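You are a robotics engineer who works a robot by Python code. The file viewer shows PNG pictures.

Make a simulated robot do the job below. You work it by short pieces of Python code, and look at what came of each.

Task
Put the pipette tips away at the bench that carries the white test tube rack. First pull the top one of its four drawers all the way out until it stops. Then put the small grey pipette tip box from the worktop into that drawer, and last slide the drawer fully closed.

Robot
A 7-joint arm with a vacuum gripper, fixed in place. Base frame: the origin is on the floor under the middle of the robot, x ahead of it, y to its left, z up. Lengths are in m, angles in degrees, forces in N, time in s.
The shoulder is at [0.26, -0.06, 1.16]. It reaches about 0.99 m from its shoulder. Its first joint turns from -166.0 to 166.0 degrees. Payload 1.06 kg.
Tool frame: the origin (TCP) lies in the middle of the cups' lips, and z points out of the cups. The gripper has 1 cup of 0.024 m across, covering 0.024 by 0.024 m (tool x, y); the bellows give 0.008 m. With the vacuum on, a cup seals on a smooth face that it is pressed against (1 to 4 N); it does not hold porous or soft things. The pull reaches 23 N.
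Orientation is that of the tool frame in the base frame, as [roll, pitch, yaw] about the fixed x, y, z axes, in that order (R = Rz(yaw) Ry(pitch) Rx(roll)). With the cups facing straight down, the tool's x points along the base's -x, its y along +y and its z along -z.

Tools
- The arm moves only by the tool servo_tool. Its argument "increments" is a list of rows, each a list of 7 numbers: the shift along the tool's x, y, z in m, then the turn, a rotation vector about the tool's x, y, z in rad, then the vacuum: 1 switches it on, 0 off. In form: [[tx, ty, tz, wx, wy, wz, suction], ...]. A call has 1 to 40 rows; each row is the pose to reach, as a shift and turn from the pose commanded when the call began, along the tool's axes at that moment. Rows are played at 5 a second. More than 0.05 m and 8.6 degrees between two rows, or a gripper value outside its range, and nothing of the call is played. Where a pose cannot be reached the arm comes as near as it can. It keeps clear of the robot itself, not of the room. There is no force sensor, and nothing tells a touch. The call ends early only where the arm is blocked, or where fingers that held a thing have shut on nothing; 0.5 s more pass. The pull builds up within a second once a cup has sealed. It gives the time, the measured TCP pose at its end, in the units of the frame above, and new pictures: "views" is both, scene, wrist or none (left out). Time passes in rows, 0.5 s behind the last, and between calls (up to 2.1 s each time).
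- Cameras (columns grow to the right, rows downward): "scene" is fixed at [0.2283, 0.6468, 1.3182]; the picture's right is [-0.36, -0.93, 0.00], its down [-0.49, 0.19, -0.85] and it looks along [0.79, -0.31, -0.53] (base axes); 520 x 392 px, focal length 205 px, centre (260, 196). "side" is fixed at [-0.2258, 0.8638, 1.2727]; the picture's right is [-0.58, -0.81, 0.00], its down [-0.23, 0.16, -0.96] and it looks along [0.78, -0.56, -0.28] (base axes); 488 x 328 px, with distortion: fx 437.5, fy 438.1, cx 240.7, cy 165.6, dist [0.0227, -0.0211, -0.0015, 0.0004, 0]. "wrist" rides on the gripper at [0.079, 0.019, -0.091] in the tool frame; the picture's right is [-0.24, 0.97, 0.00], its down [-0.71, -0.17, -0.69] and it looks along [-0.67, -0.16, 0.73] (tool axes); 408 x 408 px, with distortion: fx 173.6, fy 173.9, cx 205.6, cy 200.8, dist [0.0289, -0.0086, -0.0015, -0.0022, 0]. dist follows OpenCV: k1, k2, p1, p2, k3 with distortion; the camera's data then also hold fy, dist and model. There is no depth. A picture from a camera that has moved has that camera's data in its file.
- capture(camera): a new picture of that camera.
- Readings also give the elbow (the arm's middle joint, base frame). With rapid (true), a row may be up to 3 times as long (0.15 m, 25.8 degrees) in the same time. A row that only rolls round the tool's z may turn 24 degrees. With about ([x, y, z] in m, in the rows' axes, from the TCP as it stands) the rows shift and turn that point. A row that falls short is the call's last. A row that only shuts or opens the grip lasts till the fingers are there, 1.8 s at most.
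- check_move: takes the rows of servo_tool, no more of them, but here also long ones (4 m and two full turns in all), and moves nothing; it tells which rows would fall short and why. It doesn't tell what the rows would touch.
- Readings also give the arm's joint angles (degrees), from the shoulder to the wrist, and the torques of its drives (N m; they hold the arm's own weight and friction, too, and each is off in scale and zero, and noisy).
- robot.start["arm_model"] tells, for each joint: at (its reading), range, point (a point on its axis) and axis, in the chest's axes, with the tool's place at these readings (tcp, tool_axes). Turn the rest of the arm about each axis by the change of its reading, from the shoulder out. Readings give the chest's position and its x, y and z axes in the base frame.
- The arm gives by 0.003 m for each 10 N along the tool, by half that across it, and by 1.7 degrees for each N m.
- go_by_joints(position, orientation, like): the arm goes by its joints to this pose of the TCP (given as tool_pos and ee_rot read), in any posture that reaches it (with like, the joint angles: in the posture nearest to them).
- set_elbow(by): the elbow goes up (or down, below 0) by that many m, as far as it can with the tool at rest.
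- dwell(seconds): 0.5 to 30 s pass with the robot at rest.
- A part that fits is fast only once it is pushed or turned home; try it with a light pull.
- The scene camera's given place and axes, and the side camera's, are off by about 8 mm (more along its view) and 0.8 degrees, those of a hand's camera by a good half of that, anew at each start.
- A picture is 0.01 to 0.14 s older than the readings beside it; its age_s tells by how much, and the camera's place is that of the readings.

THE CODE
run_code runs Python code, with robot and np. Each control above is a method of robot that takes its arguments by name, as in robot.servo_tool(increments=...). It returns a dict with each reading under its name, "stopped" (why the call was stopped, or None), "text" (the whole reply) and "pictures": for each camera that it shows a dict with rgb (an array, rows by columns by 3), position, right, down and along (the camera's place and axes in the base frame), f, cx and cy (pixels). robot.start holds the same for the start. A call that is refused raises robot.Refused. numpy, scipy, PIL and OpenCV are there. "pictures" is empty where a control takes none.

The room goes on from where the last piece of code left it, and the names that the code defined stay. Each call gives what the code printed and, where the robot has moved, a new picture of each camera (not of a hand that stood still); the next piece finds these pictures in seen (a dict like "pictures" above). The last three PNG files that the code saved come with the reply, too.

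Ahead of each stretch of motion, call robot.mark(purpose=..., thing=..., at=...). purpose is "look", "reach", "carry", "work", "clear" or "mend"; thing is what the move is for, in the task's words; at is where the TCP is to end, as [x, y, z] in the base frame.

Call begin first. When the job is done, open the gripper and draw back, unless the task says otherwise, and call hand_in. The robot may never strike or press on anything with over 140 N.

Request:
begin()

```text
The code runs in /workdir/runs/start0.
time_s: 0.0
tool_pos: [0.5819, -0.1048, 1.1507]
ee_rot: [-180.0, -0.1, -179.9]
joint angles: [0.1, -2.1, 4.2, 135.9, 0.2, 46.2, 3.9]
joint torques: [0.29, -9.53, 1.26, -8.36, -0.5, 0.03, -0.1]
elbow: [0.2823, -0.0579, 1.5765]
chest position: [0.2605, -0.0009, 1.1592]
chest axes: [[1.0, 0.0, -0.0009], [0.0, 1.0, 0.0002], [0.0009, -0.0002, 1.0]]
at 0 s; pictures: scene, wrist, side
```

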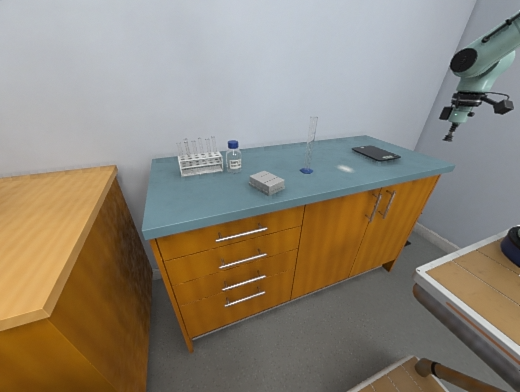

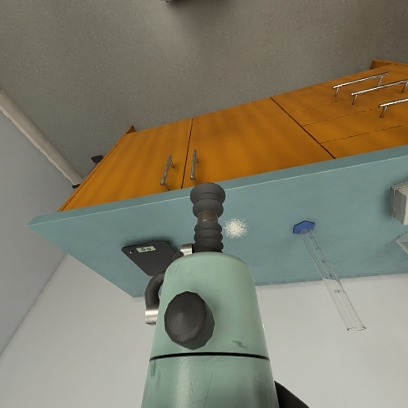

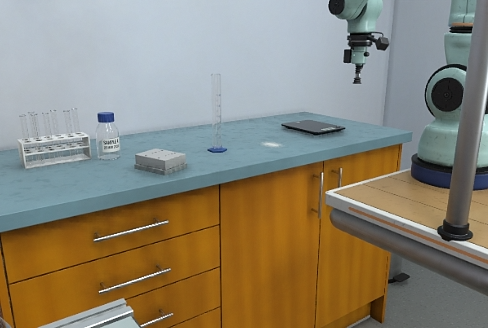

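```python
import cv2, json
from PIL import Image
print(robot.start.keys())
for k,v in robot.start.items():
    if k!='pictures': print(k, v)
for n,p in robot.start['pictures'].items():
    print(n,{k:v for k,v in p.items() if k!='rgb'})
def crop(p,box,s,name):
    im=Image.fromarray(p['rgb'] if isinstance(p,dict) else p).crop(box)
    im=im.resize((im.width*s,im.height*s),Image.BICUBIC); im.save(name)
P0=robot.start['pictures']
crop(P0['scene'],(130,100,330,350),5,'a.png')
crop(P0['side'],(0,90,244,328),5,'b.png')
crop(P0['wrist'],(0,0,408,408),3,'c.png')
```

```text
dict_keys(['stopped', 'text', 'time_s', 'tool_pos', 'ee_rot', 'joint angles', 'joint torques', 'elbow', 'chest position', 'chest axes', 'pictures', 'arm_model'])
stopped None
text time_s: 0.0
tool_pos: [0.5819, -0.1048, 1.1507]
ee_rot: [-180.0, -0.1, -179.9]
joint angles: [0.1, -2.1, 4.2, 135.9, 0.2, 46.2, 3.9]
joint torques: [0.29, -9.53, 1.26, -8.36, -0.5, 0.03, -0.1]
elbow: [0.2823, -0.0579, 1.5765]
chest position: [0.2605, -0.0009, 1.1592]
chest axes: [[1.0, 0.0, -0.0009], [0.0, 1.0, 0.0002], [0.0009, -0.0002, 1.0]]
time_s 0.0
tool_pos [0.5819, -0.1048, 1.1507]
ee_rot [-180.0, -0.1, -179.9]
joint angles [0.1, -2.1, 4.2, 135.9, 0.2, 46.2, 3.9]
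joint torques [0.29, -9.53, 1.26, -8.36, -0.5, 0.03, -0.1]
elbow [0.2823, -0.0579, 1.5765]
chest position [0.2605, -0.0009, 1.1592]
chest axes [[1.0, 0.0, -0.0009], [0.0, 1.0, 0.0002], [0.0009, -0.0002, 1.0]]
arm_model {'at': [0.11, -2.09, 4.15, 135.86, 0.21, 46.23, 3.9], 'range': [[-164.0, 164.0], [-84.0, 118.0], [-147.0, 147.0], [2.0, 147.0], [-164.0, 164.0], [-115.0, 115.0], [-172.0, 172.0]], 'point': [[-0.0009, -0.0598, -0.1494], [-0.0011, -0.0597, 0.0006], [-0.0057, -0.0597, 0.1245], [0.0229, -0.0568, 0.4152], [0.1348, -0.0491, 0.3627], [0.3191, -0.1048, 0.1904], [0.3192, -0.1048, 0.1204]], 'axis': [[0.0009, -0.0002, -1.0], [0.0019, 1.0, -0.0002], [-0.0373, 0.0003, 0.9993], [-0.0704, 0.9975, -0.0029], [0.721, 0.0489, -0.6912], [-0.068, 0.9977, -0.0003], [0.0009, -0.0003, -1.0]], 'slides': [False, False, False, False, False, False, False], 'tcp': [0.3193, -0.1049, -0.0076], 'tool_axes': [[-1.0, 0.0, -0.0009], [0.0, 1.0, -0.0003], [0.0009, -0.0003, -1.0]]}
scene {'position': array([0.2283, 0.6468, 1.3182]), 'right': array([-0.3643, -0.9313,  0.    ]), 'down': array([-0.4946,  0.1934, -0.8473]), 'along': array([ 0.7891, -0.3087, -0.5311]), 'f': 205.0, 'cx': 260.0, 'cy': 196.0, 'age_s': 0.032}
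wrist {'position': array([ 0.5025, -0.0853,  1.2405]), 'right': array([ 0.2351,  0.9719, -0.0011]), 'down': array([ 0.7098, -0.1709,  0.6833]), 'along': array([ 0.664 , -0.1615, -0.7301]), 'f': 173.6, 'cx': 205.6, 'cy': 200.8, 'fy': 173.9, 'dist': array([ 0.0289, -0.0086, -0.0015, -0.0022,  0.    ]), 'model': 'radial', 'age_s': 0.027}
side {'position': array([-0.2258,  0.8638,  1.2727]), 'right': array([-0.5806, -0.8142,  0.    ]), 'down': array([-0.2276,  0.1623, -0.9601]), 'along': array([ 0.7817, -0.5575, -0.2795]), 'f': 437.5, 'cx': 240.7, 'cy': 165.6, 'fy': 438.1, 'dist': array([ 0.0227, -0.0211, -0.0015,  0.0004,  0.    ]), 'model': 'radial', 'age_s': 0.04}
at 0 s; pictures: a.png, b.png, c.png
```

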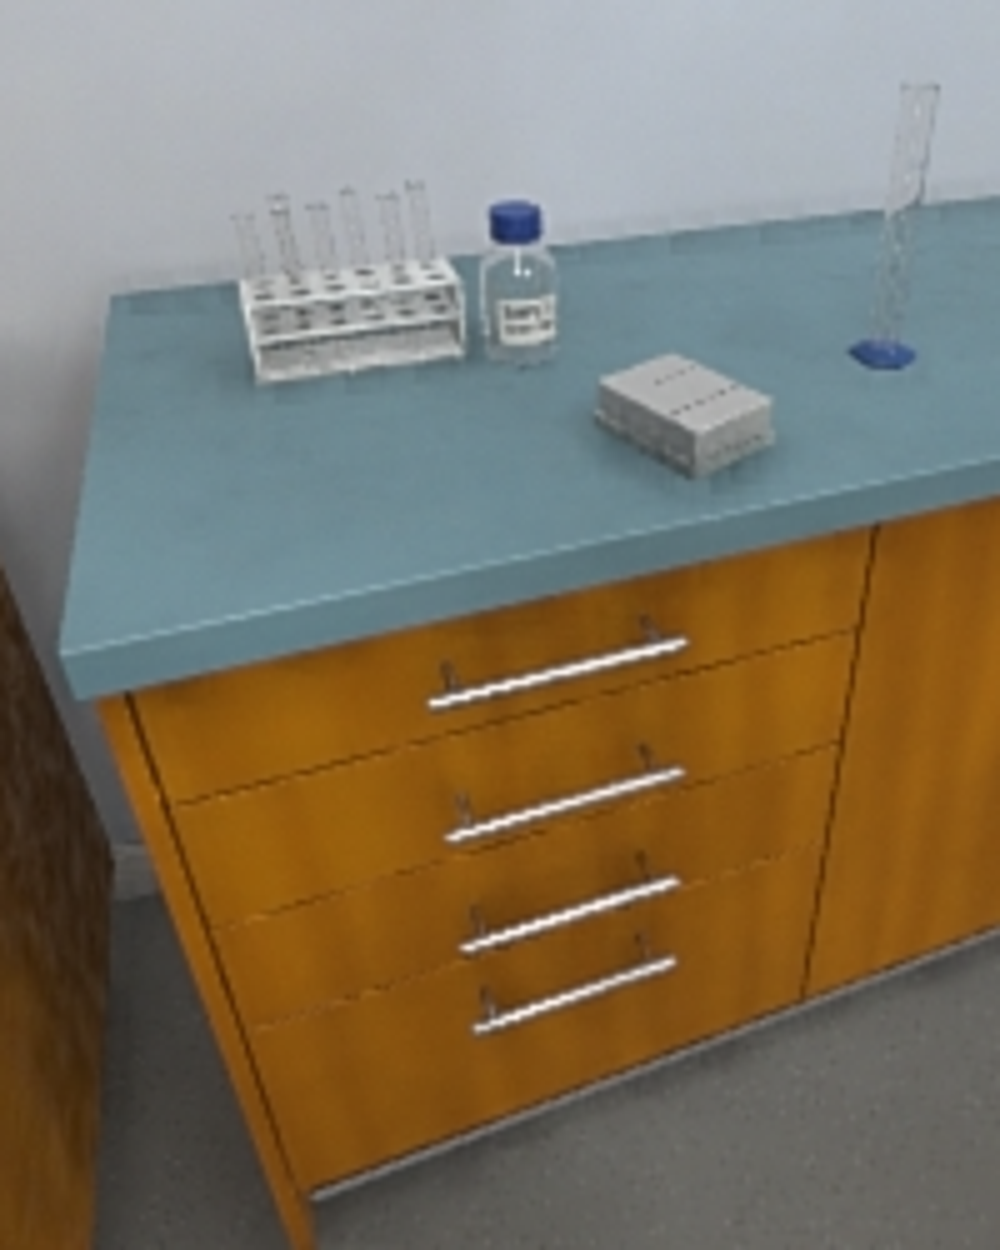

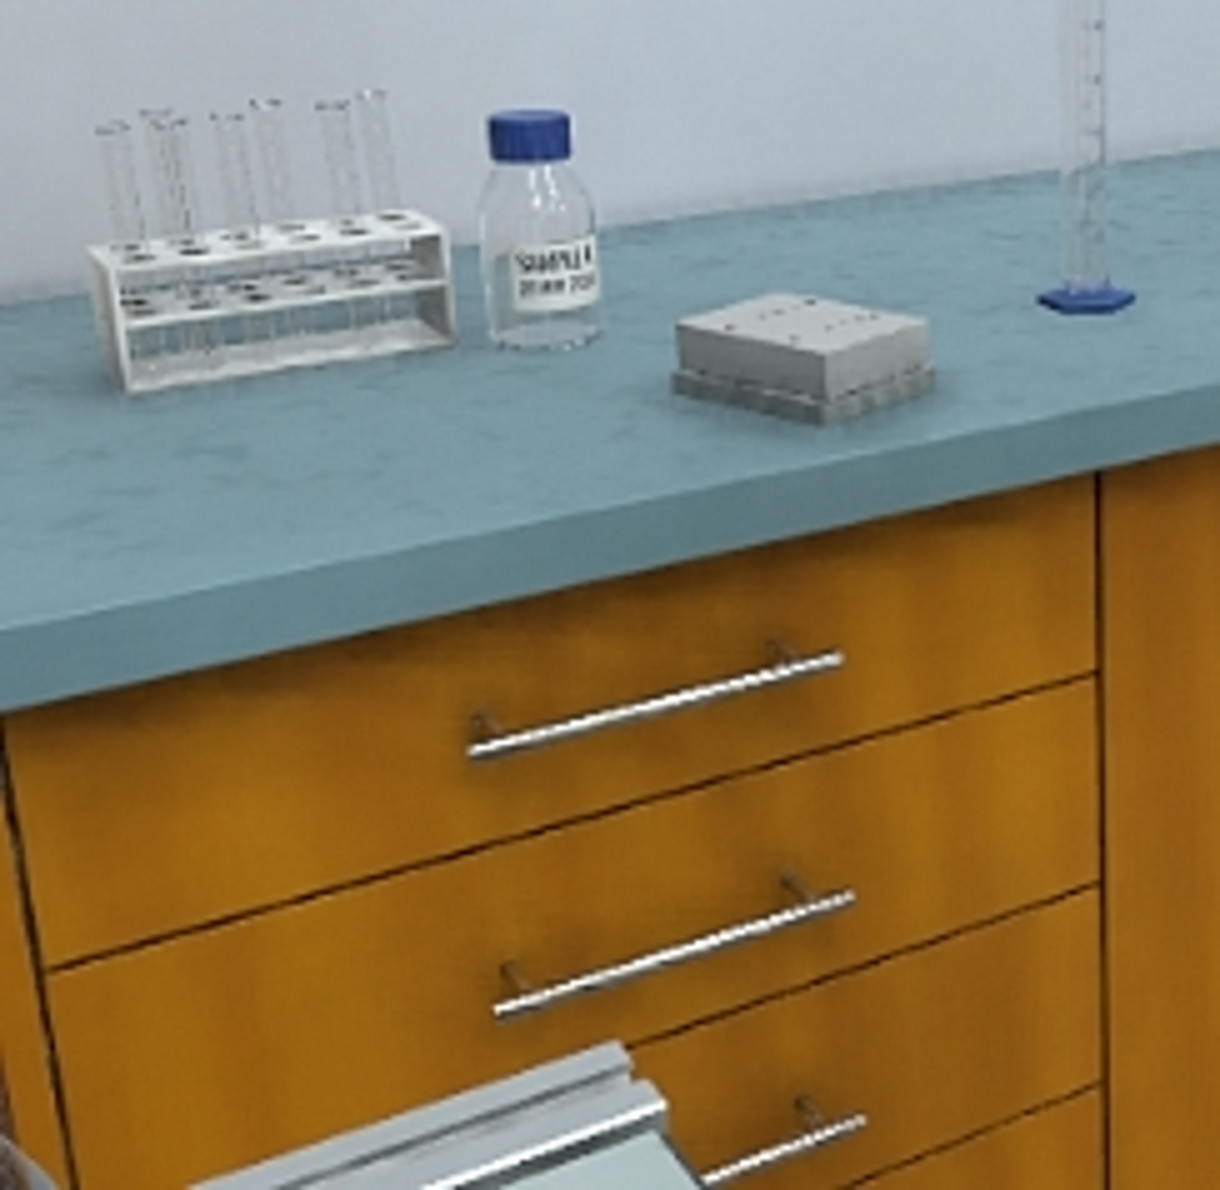

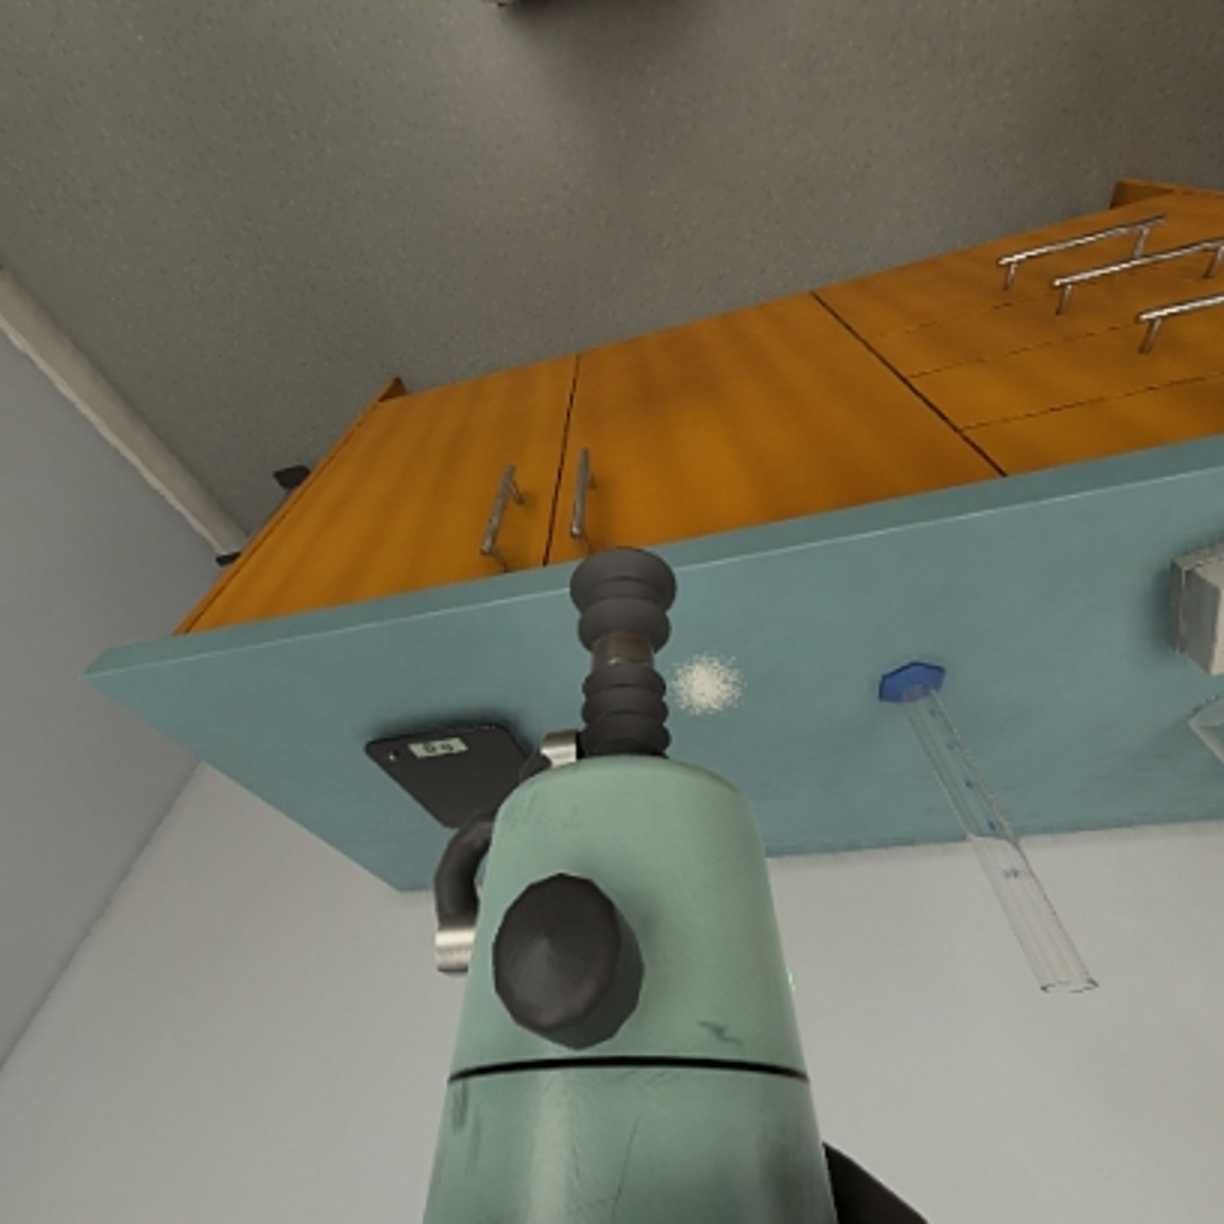

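```python
crop(P0['scene'],(320,0,520,300),4,'a.png')
crop(P0['side'],(244,0,488,328),4,'b.png')
crop(P0['scene'],(0,0,520,392),2,'c.png')
```

```text
at 0 s; pictures: a.png, b.png, c.png
```

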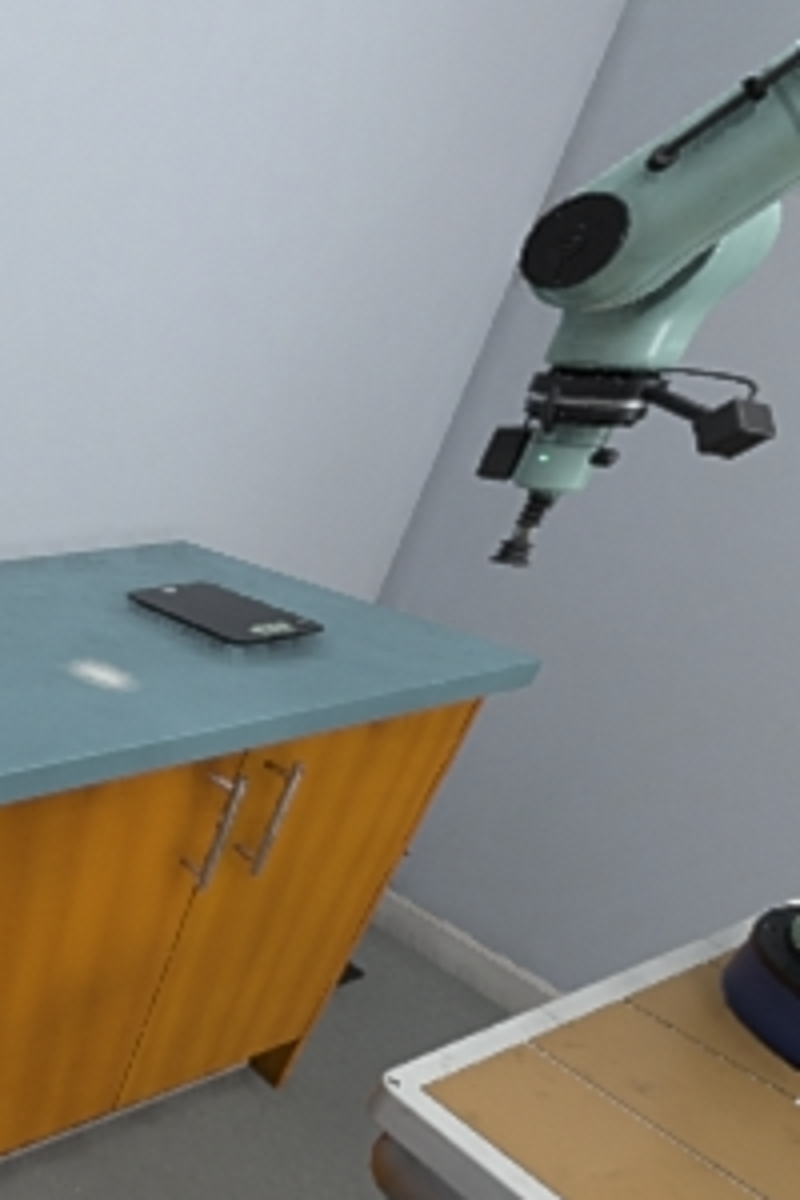

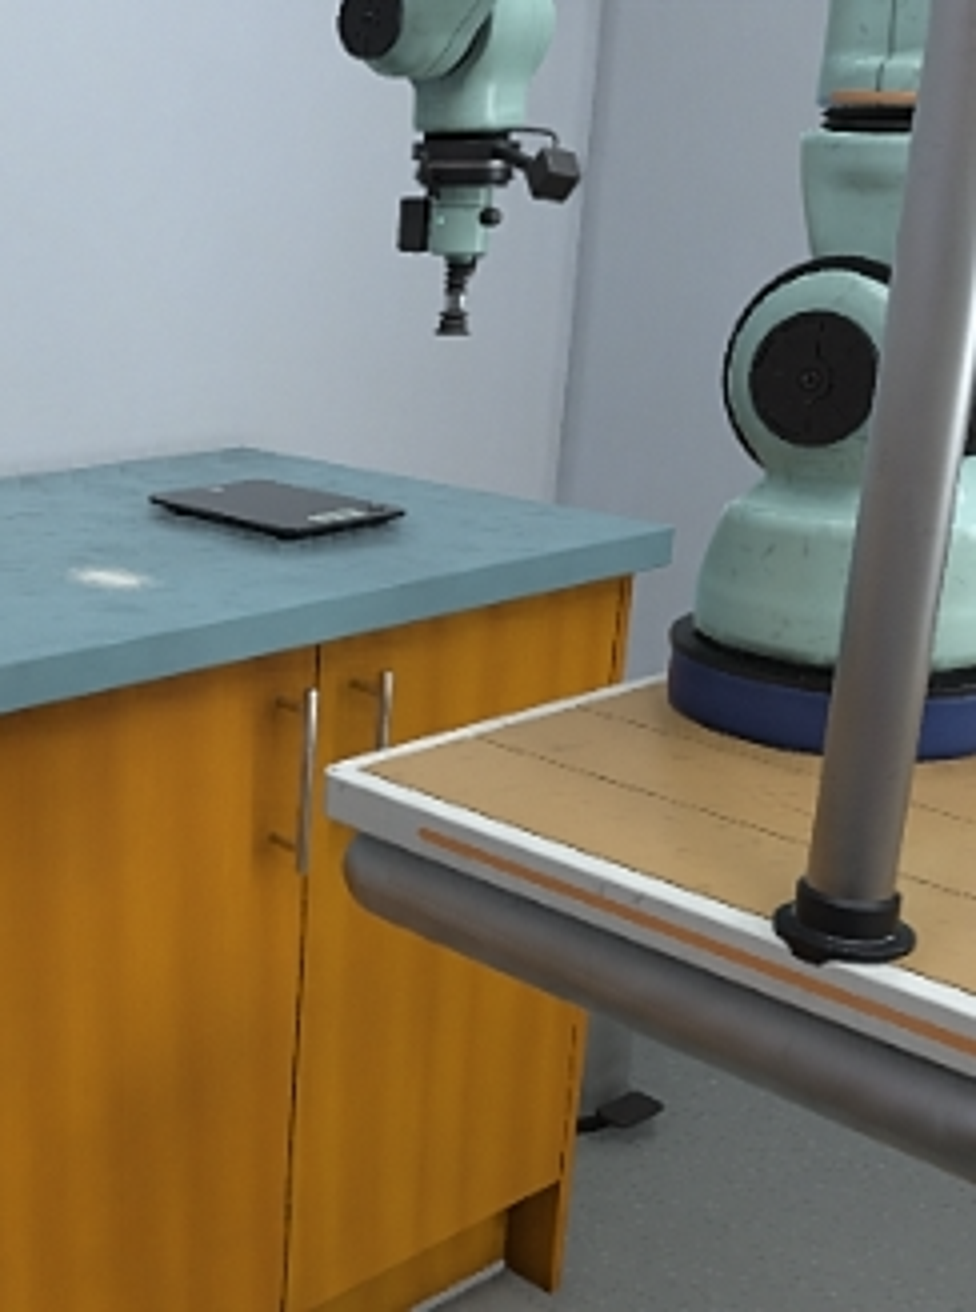

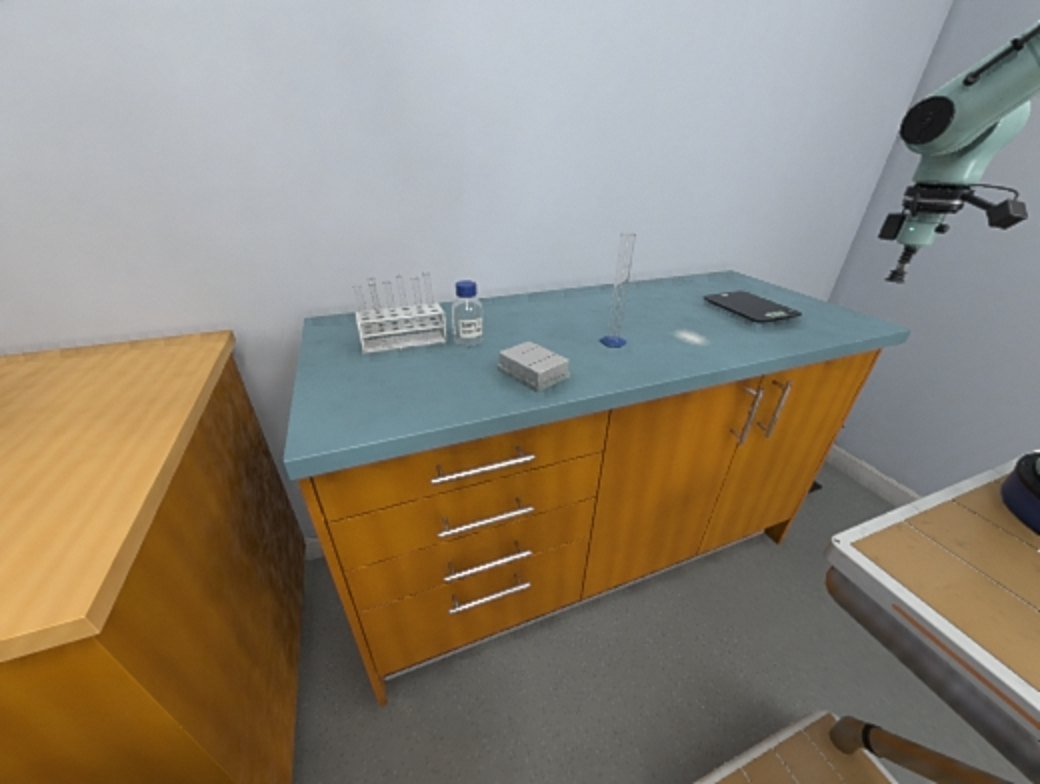

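```python
from scipy.spatial.transform import Rotation as Rot
from scipy.optimize import least_squares
np.set_printoptions(precision=4,suppress=True,linewidth=160)
def camof(p):
    R=np.array([p['right'],p['down'],p['along']]).T
    U,_,Vt=np.linalg.svd(R); R=U@Vt
    return dict(R=R,t=np.array(p['position'],float),fx=p['f'],fy=p.get('fy',p['f']),cx=p['cx'],cy=p['cy'],dist=np.array(p.get('dist',np.zeros(5)),float))
def adj(c,d):
    c=dict(c); c['t']=c['t']+c['R']@d[:3]; c['R']=c['R']@Rot.from_rotvec(d[3:6]).as_matrix(); return c
def proj(c,X):
    X=np.atleast_2d(X); q=(X-c['t'])@c['R']; x=q[:,0]/q[:,2]; y=q[:,1]/q[:,2]
    k1,k2,p1,p2,k3=c['dist']; r2=x*x+y*y; f=1+k1*r2+k2*r2**2+k3*r2**3
    xd=x*f+2*p1*x*y+p2*(r2+2*x*x); yd=y*f+p1*(r2+2*y*y)+2*p2*x*y
    return np.squeeze(np.c_[c['fx']*xd+c['cx'],c['fy']*yd+c['cy']])
def ray(c,uv):
    K=np.array([[c['fx'],0,c['cx']],[0,c['fy'],c['cy']],[0,0,1.]])
    n=cv2.undistortPoints(np.array([[uv]],float),K,c['dist'])[0,0]
    d=c['R']@np.array([n[0],n[1],1]); return d/np.linalg.norm(d)
def tri(obs):
    A=np.zeros((3,3));b=np.zeros(3)
    for c,uv in obs:
        d=ray(c,uv);M=np.eye(3)-np.outer(d,d);A+=M;b+=M@c['t']
    return np.linalg.solve(A,b)
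def onplane(c,uv,ax,val):
    d=ray(c,uv); return c['t']+d*(val-c['t'][ax])/d[ax]
C0={n:camof(p) for n,p in P0.items()}
A=lambda x,y:('scene',(130+x/5,100+y/5)); B=lambda x,y:('side',(x/5,90+y/5)); W=lambda x,y:('wrist',(x/3,y/3))
A2=lambda x,y:('scene',(320+x/4,y/4)); B2=lambda x,y:('side',(244+x/4,y/4))
OBS=dict(h1L=[A(430,705),B(470,752)],h1R=[A(687,642),B(843,658)],h2L=[A(446,838),B(495,1012)],h2R=[A(684,771),B(853,895),W(1139,319)],
h3R=[A(678,880),B(864,1120),W(1054,283)],h4R=[A(675,960),W(999,263)],h4L=[A(474,1029),W(1165,218)],
g12=[A(857,627),B(1098,673),W(962,430)],g23=[A(838,742),B(1101,885),W(908,378)],g34=[B(1103,1082),W(865,340)],gb=[A(803,997),W(812,293)],
g12L=[A(170,806),B(47,972)],
wFR=[A2(540,661),B2(672,527),W(82,679)],wBR=[A2(183,541),B2(243,448),W(400,891)],powder=[A2(102,675),B2(110,577),W(707,684)],
cyl=[A(883,353),B(1086,298),W(912,682)],cyltop=[A(921,88),W(1069,986),('side',(216,74))],
tcp=[A2(509,563),B2(452,333)],dLt=[A2(241,778),B2(312,690),W(577,535)],dLb=[A2(201,889),B2(303,873),W(585,450)],
bl=[A(599,378),B(677,323)],bb=[A(672,353),B(783,292)],br=[A(773,399),B(928,320)],bf=[A(696,433),B(826,353)],
cart=[A2(387,1075),B2(328,768)], foot=[A2(279,1088),B2(557,1295)])
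for k,o in OBS.items():
    X=tri([(C0[n],uv) for n,uv in o]); print(k,X,[np.round(proj(C0[n],X)-uv,1) for n,uv in o])
names=list(OBS); cams=['scene','side','wrist']
def res(x):
    cs={n:adj(C0[n],x[6*i:6*i+6]) for i,n in enumerate(cams)}
    Xs=dict(zip(names,x[18:].reshape(-1,3)));r=[]
    for i,n in enumerate(cams):
        s=1 if n!='wrist' else .55
        r+=list(x[6*i:6*i+3]/(s*np.array([.005,.005,.009])))+list(x[6*i+3:6*i+6]/(s*np.radians(.5)))
    for k,o in OBS.items():
        for n,uv in o: r+=list((proj(cs[n],Xs[k])-uv)/.5)
    r+=list((Xs['tcp']-np.array(robot.start['tool_pos']))/.001)
    for a,b in [('h1L','h1R'),('h2L','h2R'),('h4L','h4R'),('wFR','wBR'),('wFR','powder'),('g12','g12L'),('bl','br'),('bf','bb'),('bl','bf')]: r.append((Xs[a][2]-Xs[b][2])/.001)
    for a,b in [('h1R','h2R'),('h2R','h3R'),('h3R','h4R'),('h1L','h2L'),('h2L','h4L'),('g12','g23'),('g23','g34'),('g34','gb'),('dLt','dLb')]: r+=list((Xs[a][:2]-Xs[b][:2])/.001)
    r.append(Xs['foot'][2]/.003)
    return np.array(r)
x0=np.r_[np.zeros(18),np.concatenate([tri([(C0[n],uv) for n,uv in OBS[k]]) for k in names])]
s=least_squares(res,x0); print(s.cost,s.x[:18].reshape(3,6))
cov=np.linalg.inv(s.jac.T@s.jac); sd=np.sqrt(np.diag(cov))[18:].reshape(-1,3)
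XS=dict(zip(names,s.x[18:].reshape(-1,3)))
for k,e in zip(names,sd): print(k,XS[k],e)
D={n:s.x[6*i:6*i+6] for i,n in enumerate(cams)}
C={n:adj(C0[n],D[n]) for n in cams}
```

```text
h1L [0.7676 0.5955 0.8052] [array([1.3, 0.4]), array([-1.9, -0.4])]
h1R [0.7636 0.401  0.8051] [array([1.6, 0.2]), array([-2.3,  0. ])]
h2L [0.7709 0.5971 0.6617] [array([1.6, 0.4]), array([-2.6, -0.4])]
h2R [0.7808 0.3934 0.6509] [array([ 1.4, -0.8]), array([-2. ,  1.1]), array([ 0.4, -0.6])]
h3R [0.7806 0.3948 0.5064] [array([ 1.7, -0.6]), array([-2.4,  1.2]), array([ 0.4, -0.2])]
h4R [0.7881 0.4005 0.3696] [array([0.1, 0.2]), array([0.1, 0.2])]
h4L [0.7876 0.6026 0.3728] [array([0.4, 0.7]), array([0.3, 0.9])]
g12 [0.8215 0.2058 0.7203] [array([ 1.9, -1. ]), array([-2.5,  1.5]), array([ 0.3, -0.4])]
g23 [0.8213 0.2078 0.5763] [array([ 2. , -0.9]), array([-3. ,  1.5]), array([ 0.2, -0.5])]
g34 [0.818  0.2005 0.4392] [array([-0.3, -0.2]), array([-0.2, -0.2])]
gb [0.8338 0.2105 0.1235] [array([-0.1, -0.1]), array([-0. , -0.1])]
g12L [0.8147 0.7816 0.729 ] [array([1.3, 0.5]), array([-2. , -0.8])]
wFR [ 0.7955 -0.7134  0.8915] [array([ 3.6, -3.4]), array([-1.2,  3.6]), array([ 3.2, -0.9])]
wBR [ 1.4207 -0.7115  0.8915] [array([ 1.6, -2.7]), array([-1.1,  2.5]), array([ 0.7, -1.5])]
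powder [ 0.9413 -0.0948  0.9032] [array([ 1.8, -2. ]), array([-1.8,  2.6]), array([ 0.3, -0.6])]
cyl [0.9804 0.1068 0.9077] [array([ 1.4, -1.6]), array([-1.6,  2. ]), array([ 0.3, -0.5])]
cyltop [0.9801 0.1056 1.1542] [array([ 1.5, -3.3]), array([-0.7, -3. ]), array([-1.2,  2.6])]
tcp [ 0.5869 -0.1016  1.1423] [array([ 3.9, -3.2]), array([-2.4,  3.7])]
dLt [ 0.7883 -0.1941  0.8183] [array([ 2.5, -1.9]), array([-2.2,  2.9]), array([ 0.4, -0.2])]
dLb [ 0.7847 -0.1917  0.6512] [array([ 2.4, -1.3]), array([-2.1,  2.5]), array([0.6, 0.1])]
bl [0.9109 0.4189 0.9606] [array([0.9, 0.2]), array([-1.2, -0.2])]
bb [0.9199 0.3519 0.9667] [array([1.2, 0.2]), array([-1.8, -0.1])]
br [0.8292 0.307  0.9616] [array([ 1.4, -0. ]), array([-1.9,  0.2])]
bf [0.8022 0.3822 0.9614] [array([1.4, 0.1]), array([-1.8, -0. ])]
cart [0.3702 0.2295 0.9627] [array([ 4., -1.]), array([-3. ,  2.1])]
foot [ 0.8012 -0.6453  0.0179] [array([ 2.5, -0.4]), array([-3.4,  1.7])]
17.353165357506334 [[ 0.0026  0.0008 -0.0097  0.01    0.0104 -0.0102]
 [-0.0016 -0.0002  0.0053  0.0001  0.0013  0.0024]
 [-0.0012  0.0003 -0.0011  0.0014  0.0003 -0.0004]]
h1L [0.7782 0.5873 0.7994] [0.0041 0.0038 0.0031]
h1R [0.777  0.3877 0.7991] [0.0036 0.0032 0.0031]
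h2L [0.7782 0.5876 0.6567] [0.004  0.0038 0.0038]
h2R [0.7772 0.3878 0.6567] [0.0035 0.0032 0.0037]
h3R [0.7771 0.388  0.5131] [0.0036 0.0033 0.0046]
h4R [0.7773 0.3877 0.3911] [0.0037 0.0034 0.0059]
h4L [0.778  0.5874 0.391 ] [0.0041 0.0039 0.0059]
g12 [0.8167 0.2007 0.7274] [0.0034 0.003  0.0033]
g23 [0.8167 0.201  0.5842] [0.0035 0.003  0.0041]
g34 [0.8169 0.2005 0.4414] [0.0036 0.0031 0.005 ]
gb [0.8171 0.2002 0.1635] [0.0038 0.0033 0.0083]
g12L [0.8179 0.7754 0.7273] [0.005  0.0046 0.0035]
wFR [ 0.779  -0.6916  0.911 ] [0.0042 0.0074 0.0028]
wBR [ 1.3886 -0.6909  0.9109] [0.0096 0.0086 0.003 ]
powder [ 0.9333 -0.0968  0.9116] [0.004  0.0032 0.0027]
cyl [0.9742 0.1026 0.9146] [0.0041 0.003  0.0027]
cyltop [0.9757 0.102  1.1599] [0.0038 0.0028 0.0021]
tcp [ 0.582  -0.1046  1.1506] [0.001 0.001 0.001]
dLt [ 0.7782 -0.1927  0.8314] [0.0032 0.0033 0.0029]
dLb [ 0.7778 -0.1928  0.6633] [0.0032 0.0034 0.0038]
bl [0.9418 0.4014 0.9522] [0.0081 0.0043 0.0033]
bb [0.9688 0.3235 0.9525] [0.0086 0.0047 0.0034]
br [0.8606 0.2831 0.9523] [0.0074 0.0047 0.0034]
bf [0.8301 0.3629 0.9524] [0.0069 0.0042 0.0033]
cart [0.3647 0.2286 0.9693] [0.0027 0.0036 0.0026]
foot [ 0.8173 -0.6908 -0.0003] [0.0057 0.0071 0.003 ]
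at 0 s; pictures: none, as the robot has not moved
```

```python
am=robot.start['arm_model']; CP=np.array(robot.start['chest position']); CA=np.array(robot.start['chest axes']).T
q0=np.array(am['at']); PT=np.array(am['point']); AX=np.array(am['axis']); AX/=np.linalg.norm(AX,axis=1)[:,None]; RG=np.array(am['range'])
def fk(q):
    R=np.eye(3);t=np.zeros(3);pts=[];axs=[]
    for i in range(7):
        pts.append(CP+CA@(R@PT[i]+t)); axs.append(CA@R@AX[i])
        Ri=Rot.from_rotvec(AX[i]*np.radians(q[i]-q0[i])).as_matrix()
        t=R@(PT[i]-Ri@PT[i])+t; R=R@Ri
    return CP+CA@(R@np.array(am['tcp'])+t), CA@R@np.array(am['tool_axes']).T, np.array(pts), np.array(axs)
def jac(q):
    p,R,pts,axs=fk(q); return np.r_[np.cross(axs,p-pts).T,axs.T]
def ik(q,p,R,it=30):
    q=np.array(q,float)
    for _ in range(it):
        pp,RR,_,_=fk(q); e=np.r_[p-pp,Rot.from_matrix(R@RR.T).as_rotvec()]
        J=jac(q); q=np.clip(q+np.degrees(J.T@np.linalg.solve(J@J.T+1e-4*np.eye(6),e)),RG[:,0],RG[:,1])
    return q,np.linalg.norm(e)
def Rof(r): return Rot.from_euler('xyz',r['ee_rot'],degrees=True).as_matrix()
def Rzx(z,x):
    z=np.array(z,float);z/=np.linalg.norm(z);x=np.array(x,float);x-=z*(x@z);x/=np.linalg.norm(x);return np.c_[x,np.cross(z,x),z]
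def rows(poses,p0,R0,s):
    ss=s if hasattr(s,'__len__') else [s]*len(poses)
    return [[float(v) for v in np.r_[R0.T@(p-p0),Rot.from_matrix(R0.T@R).as_rotvec(),g]] for (p,R),g in zip(poses,ss)]
def slerp(R0,R1,f): return R0@Rot.from_rotvec(f*Rot.from_matrix(R0.T@R1).as_rotvec()).as_matrix()
pS=np.array(robot.start['tool_pos']);RS=Rof(robot.start)
RH=Rzx([1,0,0],[0,-1,0])
pA=np.array([0.75,0.46,0.835])
q=q0
for f in np.linspace(0,1,11):
    q,e=ik(q,pS+f*(pA-pS),slerp(RS,RH,f)); print(round(f,1),q.round(0),round(e,4),fk(q)[2][3],fk(q)[2][5])
for x in [0.82,0.7,0.6,0.5,0.4,0.33]:
    q,e=ik(q,np.array([x,.46,.835]),RH); print(x,q.round(0),round(e,4),fk(q)[2][3],fk(q)[2][5]+0.068*fk(q)[3][5])
print(robot.check_move(increments=rows([(pA,RH),(np.array([.825,.46,.835]),RH),(np.array([.35,.46,.835]),RH)],pS,RS,0))['text'])
print('pole',onplane(C['side'],(455,233),2,.969))
for z in [.75,.85,.9,.97,1.05]: print(z,onplane(C['side'],(124,298),2,z),onplane(C['side'],(38,328),2,z),onplane(C['side'],(141,328),2,z),proj(C['scene'],onplane(C['side'],(124,298),2,z)))
print('other bench',onplane(C['scene'],(42,308),2,.91),onplane(C['scene'],(116,166),2,.91))
print('wt',onplane(C['scene'],A(62,655)[1],0,.779),onplane(C['scene'],A(77,701)[1],0,.779),onplane(C['side'],B(0,632)[1],0,.779),onplane(C['side'],B(0,714)[1],0,.779))
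crop(P0['side'],(0,260,170,328),7,'a.png')
crop(P0['side'],(325,10,405,90),12,'b.png')
```

```text
0.0 [  0.  -2.   4. 136.   0.  46.   4.] 0.0 [ 0.2864 -0.0577  1.5742] [ 0.5822 -0.1048  1.3487]
0.1 [ -6.   0.  12. 143. -16.  33.  24.] 0.0 [ 0.3004 -0.0478  1.5729] [ 0.5738 -0.026   1.3143]
0.2 [-14.   6.  15. 147. -50.  26.  59.] 0.0387 [ 0.3345 -0.0322  1.5673] [0.5722 0.0533 1.2828]
0.3 [-23.  14.  11. 147. -83.  30.  90.] 0.0547 [0.384  0.0007 1.5512] [0.5655 0.1271 1.2397]
0.4 [-31.  24.  10. 146. -97.  40. 104.] 0.0 [0.433  0.0516 1.52  ] [0.5425 0.1843 1.1789]
0.5 [ -37.   35.   10.  140. -102.   52.  107.] 0.0 [0.4688 0.1083 1.4761] [0.5341 0.2437 1.125 ]
0.6 [ -44.   45.    8.  132. -105.   62.  106.] 0.0 [0.487  0.1649 1.4239] [0.5285 0.2972 1.0682]
0.7 [ -49.   55.    6.  122. -108.   70.  103.] 0.0 [0.4907 0.2153 1.3667] [0.5268 0.3452 1.0096]
0.8 [ -54.   64.    2.  111. -111.   75.   97.] 0.0 [0.4848 0.2561 1.3057] [0.5298 0.3879 0.9504]
0.9 [ -58.   73.   -1.   98. -114.   78.   90.] 0.0 [0.4739 0.2856 1.2407] [0.5381 0.4259 0.8918]
1.0 [ -61.   83.   -6.   83. -118.   79.   81.] 0.0 [0.4617 0.3019 1.1699] [0.552 0.46  0.835]
0.82 [ -57.   86.   -8.   73. -120.   72.   77.] 0.0 [0.491  0.2838 1.1465] [0.622  0.3937 0.8198]
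0.7 [ -64.   82.   -3.   89. -115.   83.   83.] 0.0 [0.4408 0.3123 1.1812] [0.502  0.3926 0.8266]
0.6 [ -71.   80.    2.   97. -109.   91.   86.] 0.0 [0.395  0.3303 1.1939] [0.402  0.3922 0.8304]
0.5 [ -77.   80.    8.  101. -101.   98.   89.] 0.0 [0.3452 0.344  1.1963] [0.302  0.3921 0.8333]
0.4 [-84.  80.  15. 101. -93. 104.  90.] 0.0 [0.291  0.3522 1.1905] [0.202  0.392  0.8349]
0.33 [-89.  82.  19.  98. -88. 109.  90.] 0.0 [0.2504 0.3539 1.1824] [0.132  0.392  0.8353]
would fall short: row 1 (row 1: the arm would meet the robot's body; short by 0.046 m and 9.0 degrees; another posture of the arm reaches the last pose)
pole [0.1061 0.205  0.969 ]
0.75 [0.5747 0.594  0.75  ] [0.5743 0.7613 0.75  ] [0.4612 0.605  0.75  ] [229.4484 300.4126]
0.85 [0.4222 0.6454 0.85  ] [0.4218 0.7806 0.85  ] [0.3304 0.6543 0.85  ] [220.1317 348.2955]
0.9 [0.3459 0.6711 0.9   ] [0.3456 0.7903 0.9   ] [0.265 0.679 0.9  ] [211.252  393.9321]
0.97 [0.2391 0.7071 0.97  ] [0.2388 0.8038 0.97  ] [0.1734 0.7135 0.97  ] [183.2048 538.0789]
1.05 [0.117  0.7483 1.05  ] [0.1168 0.8193 1.05  ] [0.0688 0.7529 1.05  ] [-158.4219 2293.8487]
other bench [0.5948 0.9631 0.91  ] [1.3529 0.9577 0.91  ]
wt [0.779  0.7964 0.91  ] [0.779  0.7975 0.8734] [0.779  0.7746 0.9086] [0.779  0.7797 0.8721]
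at 0 s; pictures: scene, wrist, side, a.png, b.png
```

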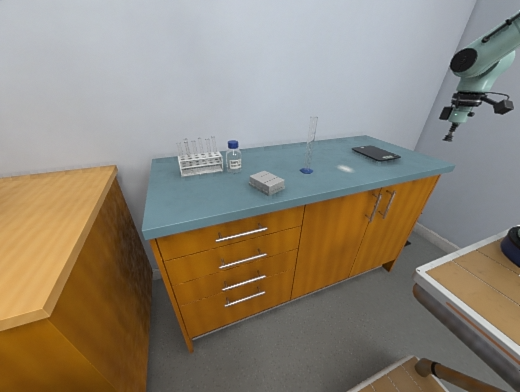

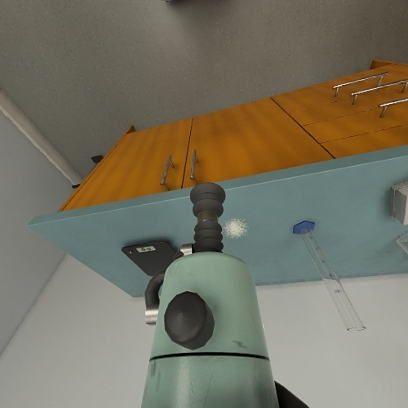

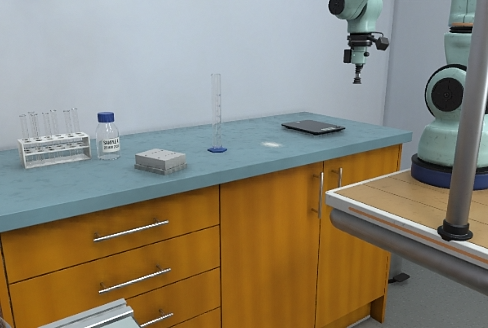

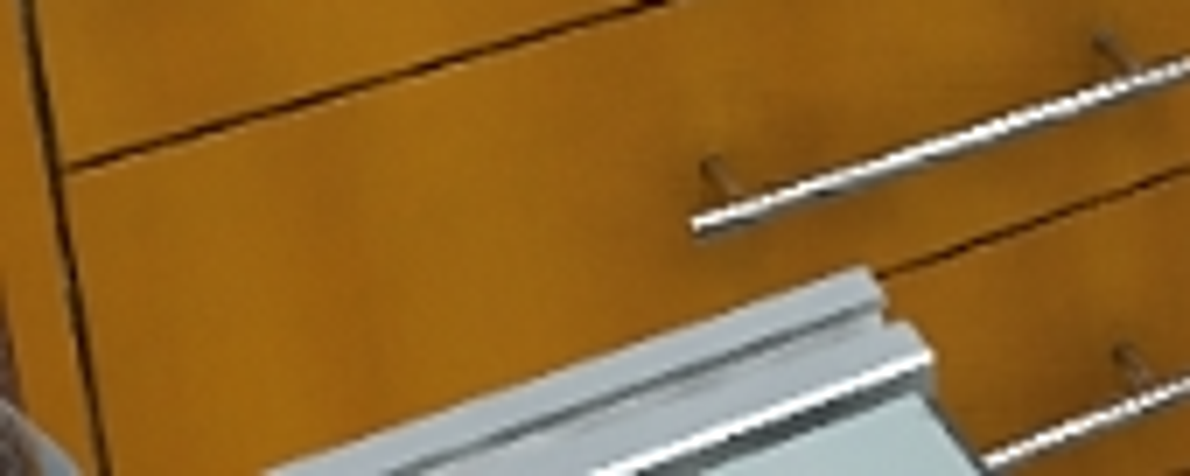

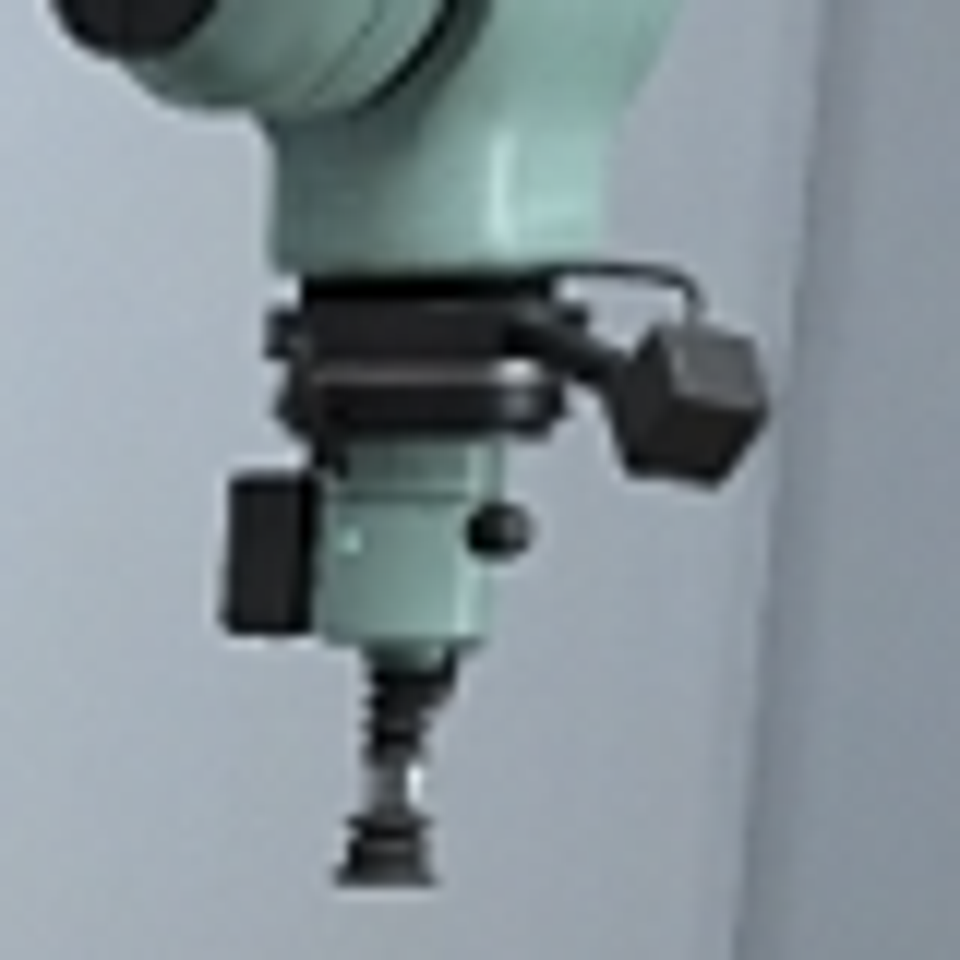

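```python
def bez(Ps,f):
    Ps=[np.array(p,float) for p in Ps]
    while len(Ps)>1: Ps=[a+(b-a)*f for a,b in zip(Ps[:-1],Ps[1:])]
    return Ps[0]
def ease(n,ramp=4):
    v=np.minimum(1,np.minimum(np.arange(1,n+1),np.arange(n,0,-1))/ramp); return np.cumsum(v)/v.sum()
def timed(fn,v=.04,w=7.,ramp=3):
    fs=np.linspace(0,1,400); ps=[fn(f) for f in fs]
    ds=[max(np.linalg.norm(b[0]-a[0])/v,np.degrees(Rot.from_matrix(a[1].T@b[1]).magnitude())/w,1e-9) for a,b in zip(ps[:-1],ps[1:])]
    S=np.r_[0,np.cumsum(ds)]; n=int(np.ceil(S[-1]))+ramp-1
    return [fn(np.interp(e*S[-1],S,fs)) for e in ease(n,ramp)]
def sim(path,q):
    for p,R in path:
        q,e=ik(q,p,R); f=fk(q); print(p.round(3),q.round(0),round(e,3),'elb',f[2][3].round(2),'wr',f[2][5].round(2))
    return q
pA=np.array([0.755,0.46,0.837])
path=timed(lambda f:(bez([pS,[.71,.10,1.11],[.66,.46,.86],pA],f),slerp(RS,RH,f)))
print(len(path)); sim(path,q0)
print(robot.check_move(increments=rows(path+[(np.array([.825,.46,.837]),RH),(np.array([.45,.46,.837]),RH),(np.array([.40,.46,.837]),RH),(np.array([.35,.46,.837]),RH),(np.array([.30,.46,.837]),RH)],pS,RS,0))['text'])
```

```text
22
[ 0.588 -0.094  1.148] [ -1.  -1.   6. 136.  -2.  44.   7.] 0.0 elb [ 0.29 -0.06  1.57] wr [ 0.58 -0.09  1.35]
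[ 0.6   -0.072  1.143] [ -3.  -1.   8. 137.  -6.  41.  13.] 0.0 elb [ 0.29 -0.05  1.57] wr [ 0.59 -0.06  1.34]
[ 0.616 -0.039  1.132] [ -7.   1.  12. 139. -15.  36.  24.] 0.0 elb [ 0.31 -0.05  1.57] wr [ 0.59 -0.02  1.33]
[ 0.628 -0.005  1.12 ] [-11.   4.  15. 141. -27.  32.  38.] 0.0 elb [ 0.32 -0.04  1.57] wr [0.59 0.03 1.31]
[0.639 0.029 1.106] [-15.   7.  16. 142. -41.  31.  53.] 0.0 elb [ 0.34 -0.03  1.57] wr [0.59 0.07 1.29]
[0.648 0.063 1.091] [-20.  11.  15. 143. -56.  31.  67.] 0.0 elb [ 0.36 -0.01  1.56] wr [0.58 0.11 1.27]
[0.656 0.097 1.075] [-25.  15.  14. 142. -67.  33.  79.] 0.0 elb [0.39 0.01 1.55] wr [0.58 0.15 1.25]
[0.662 0.131 1.057] [-29.  20.  13. 140. -76.  37.  87.] 0.0 elb [0.41 0.03 1.53] wr [0.57 0.19 1.23]
[0.668 0.164 1.04 ] [-33.  25.  13. 138. -82.  41.  93.] 0.0 elb [0.43 0.06 1.52] wr [0.57 0.23 1.2 ]
[0.673 0.197 1.021] [-37.  31.  13. 135. -87.  46.  97.] 0.0 elb [0.45 0.09 1.5 ] wr [0.56 0.26 1.17]
[0.678 0.23  1.002] [-40.  36.  12. 131. -90.  51.  99.] 0.0 elb [0.46 0.12 1.47] wr [0.55 0.3  1.14]
[0.682 0.263 0.982] [-44.  42.  12. 127. -92.  55.  99.] 0.0 elb [0.47 0.15 1.44] wr [0.55 0.33 1.11]
[0.686 0.295 0.962] [-47.  47.  11. 122. -94.  60.  99.] 0.0 elb [0.48 0.19 1.41] wr [0.54 0.36 1.08]
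[0.691 0.327 0.941] [-50.  52.   9. 117. -96.  64.  98.] 0.0 elb [0.48 0.21 1.38] wr [0.53 0.39 1.05]
[0.696 0.358 0.92 ] [-54.  58.   8. 111. -98.  68.  96.] 0.0 elb [0.48 0.24 1.35] wr [0.53 0.42 1.01]
[0.702 0.387 0.9  ] [ -56.   64.    6.  105. -100.   71.   93.] 0.0 elb [0.47 0.26 1.31] wr [0.53 0.44 0.97]
[0.709 0.412 0.882] [ -59.   69.    4.   99. -103.   73.   90.] 0.0 elb [0.46 0.28 1.27] wr [0.53 0.46 0.94]
[0.718 0.432 0.866] [ -61.   73.    1.   94. -106.   75.   87.] 0.0 elb [0.46 0.29 1.24] wr [0.53 0.47 0.91]
[0.728 0.447 0.853] [ -62.   77.   -2.   89. -109.   76.   85.] 0.0 elb [0.46 0.3  1.21] wr [0.53 0.47 0.88]
[0.74  0.457 0.843] [ -63.   81.   -5.   86. -112.   76.   83.] 0.0 elb [0.45 0.31 1.19] wr [0.54 0.47 0.86]
[0.75  0.46  0.839] [ -63.   82.   -7.   84. -115.   76.   82.] 0.0 elb [0.45 0.31 1.18] wr [0.55 0.46 0.84]
[0.755 0.46  0.837] [ -63.   83.   -8.   83. -116.   77.   82.] 0.0 elb [0.45 0.31 1.17] wr [0.56 0.46 0.84]
every row is in reach
at 0 s; pictures: scene, wrist, side
```

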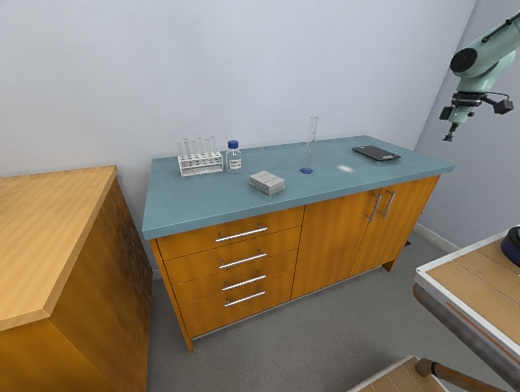

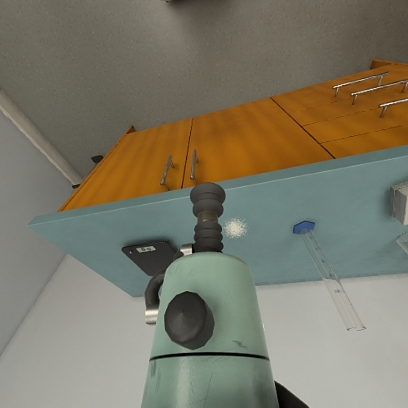

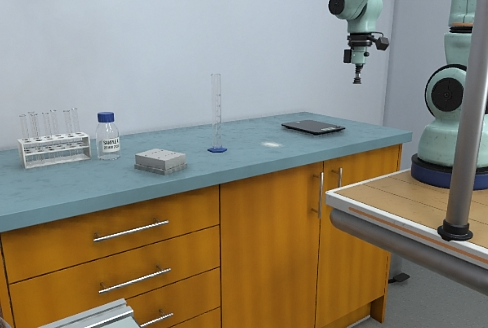

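```python
cur=[pS,RS]; LOG=[]
def go(path,s,views='both'):
    r=robot.servo_tool(increments=rows(path,cur[0],cur[1],s),views=views)
    cur[:]=[np.array(path[-1][0],float),path[-1][1]]
    LOG.append(r); print(r['text']); print('stopped',r['stopped'],'err',np.array(r['tool_pos'])-cur[0],np.degrees(Rot.from_matrix(Rof(r)@cur[1].T).as_rotvec()))
    return r
fn1=lambda f:(bez([pS,[.71,.10,1.11],[.66,.46,.86],pA],f),slerp(RS,RH,f))
robot.mark(purpose='reach',thing='top drawer',at=[0.817,0.46,0.837])
r1=go(timed(lambda f:fn1(f*0.38),ramp=2),0)
crop(r1['pictures']['wrist'],(0,0,408,408),3,'a.png')
print(r1['pictures'].keys())
```

```text
time_s: 2.9
tool_pos: [0.6669, 0.1657, 1.0375]
ee_rot: [-147.5, 18.2, -147.4]
joint angles: [-33.7, 25.4, 12.6, 138.4, -83.3, 41.2, 94.3]
joint torques: [0.82, -18.16, 1.83, -5.02, -0.16, 0.3, -0.1]
elbow: [0.4334, 0.0623, 1.5166]
joints allow a turn about the tool's z of: [80.0, -260.0]
chest position: [0.2608, -0.0018, 1.1601]
chest axes: [[1.0, 0.0001, -0.001], [-0.0001, 1.0, -0.0002], [0.001, 0.0002, 1.0]]
stopped None err [-0.0016 -0.0019 -0.0001] [ 0.1557  0.0036 -0.0573]
dict_keys(['scene', 'wrist'])
at 3 s; pictures: scene, wrist, side, a.png
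```

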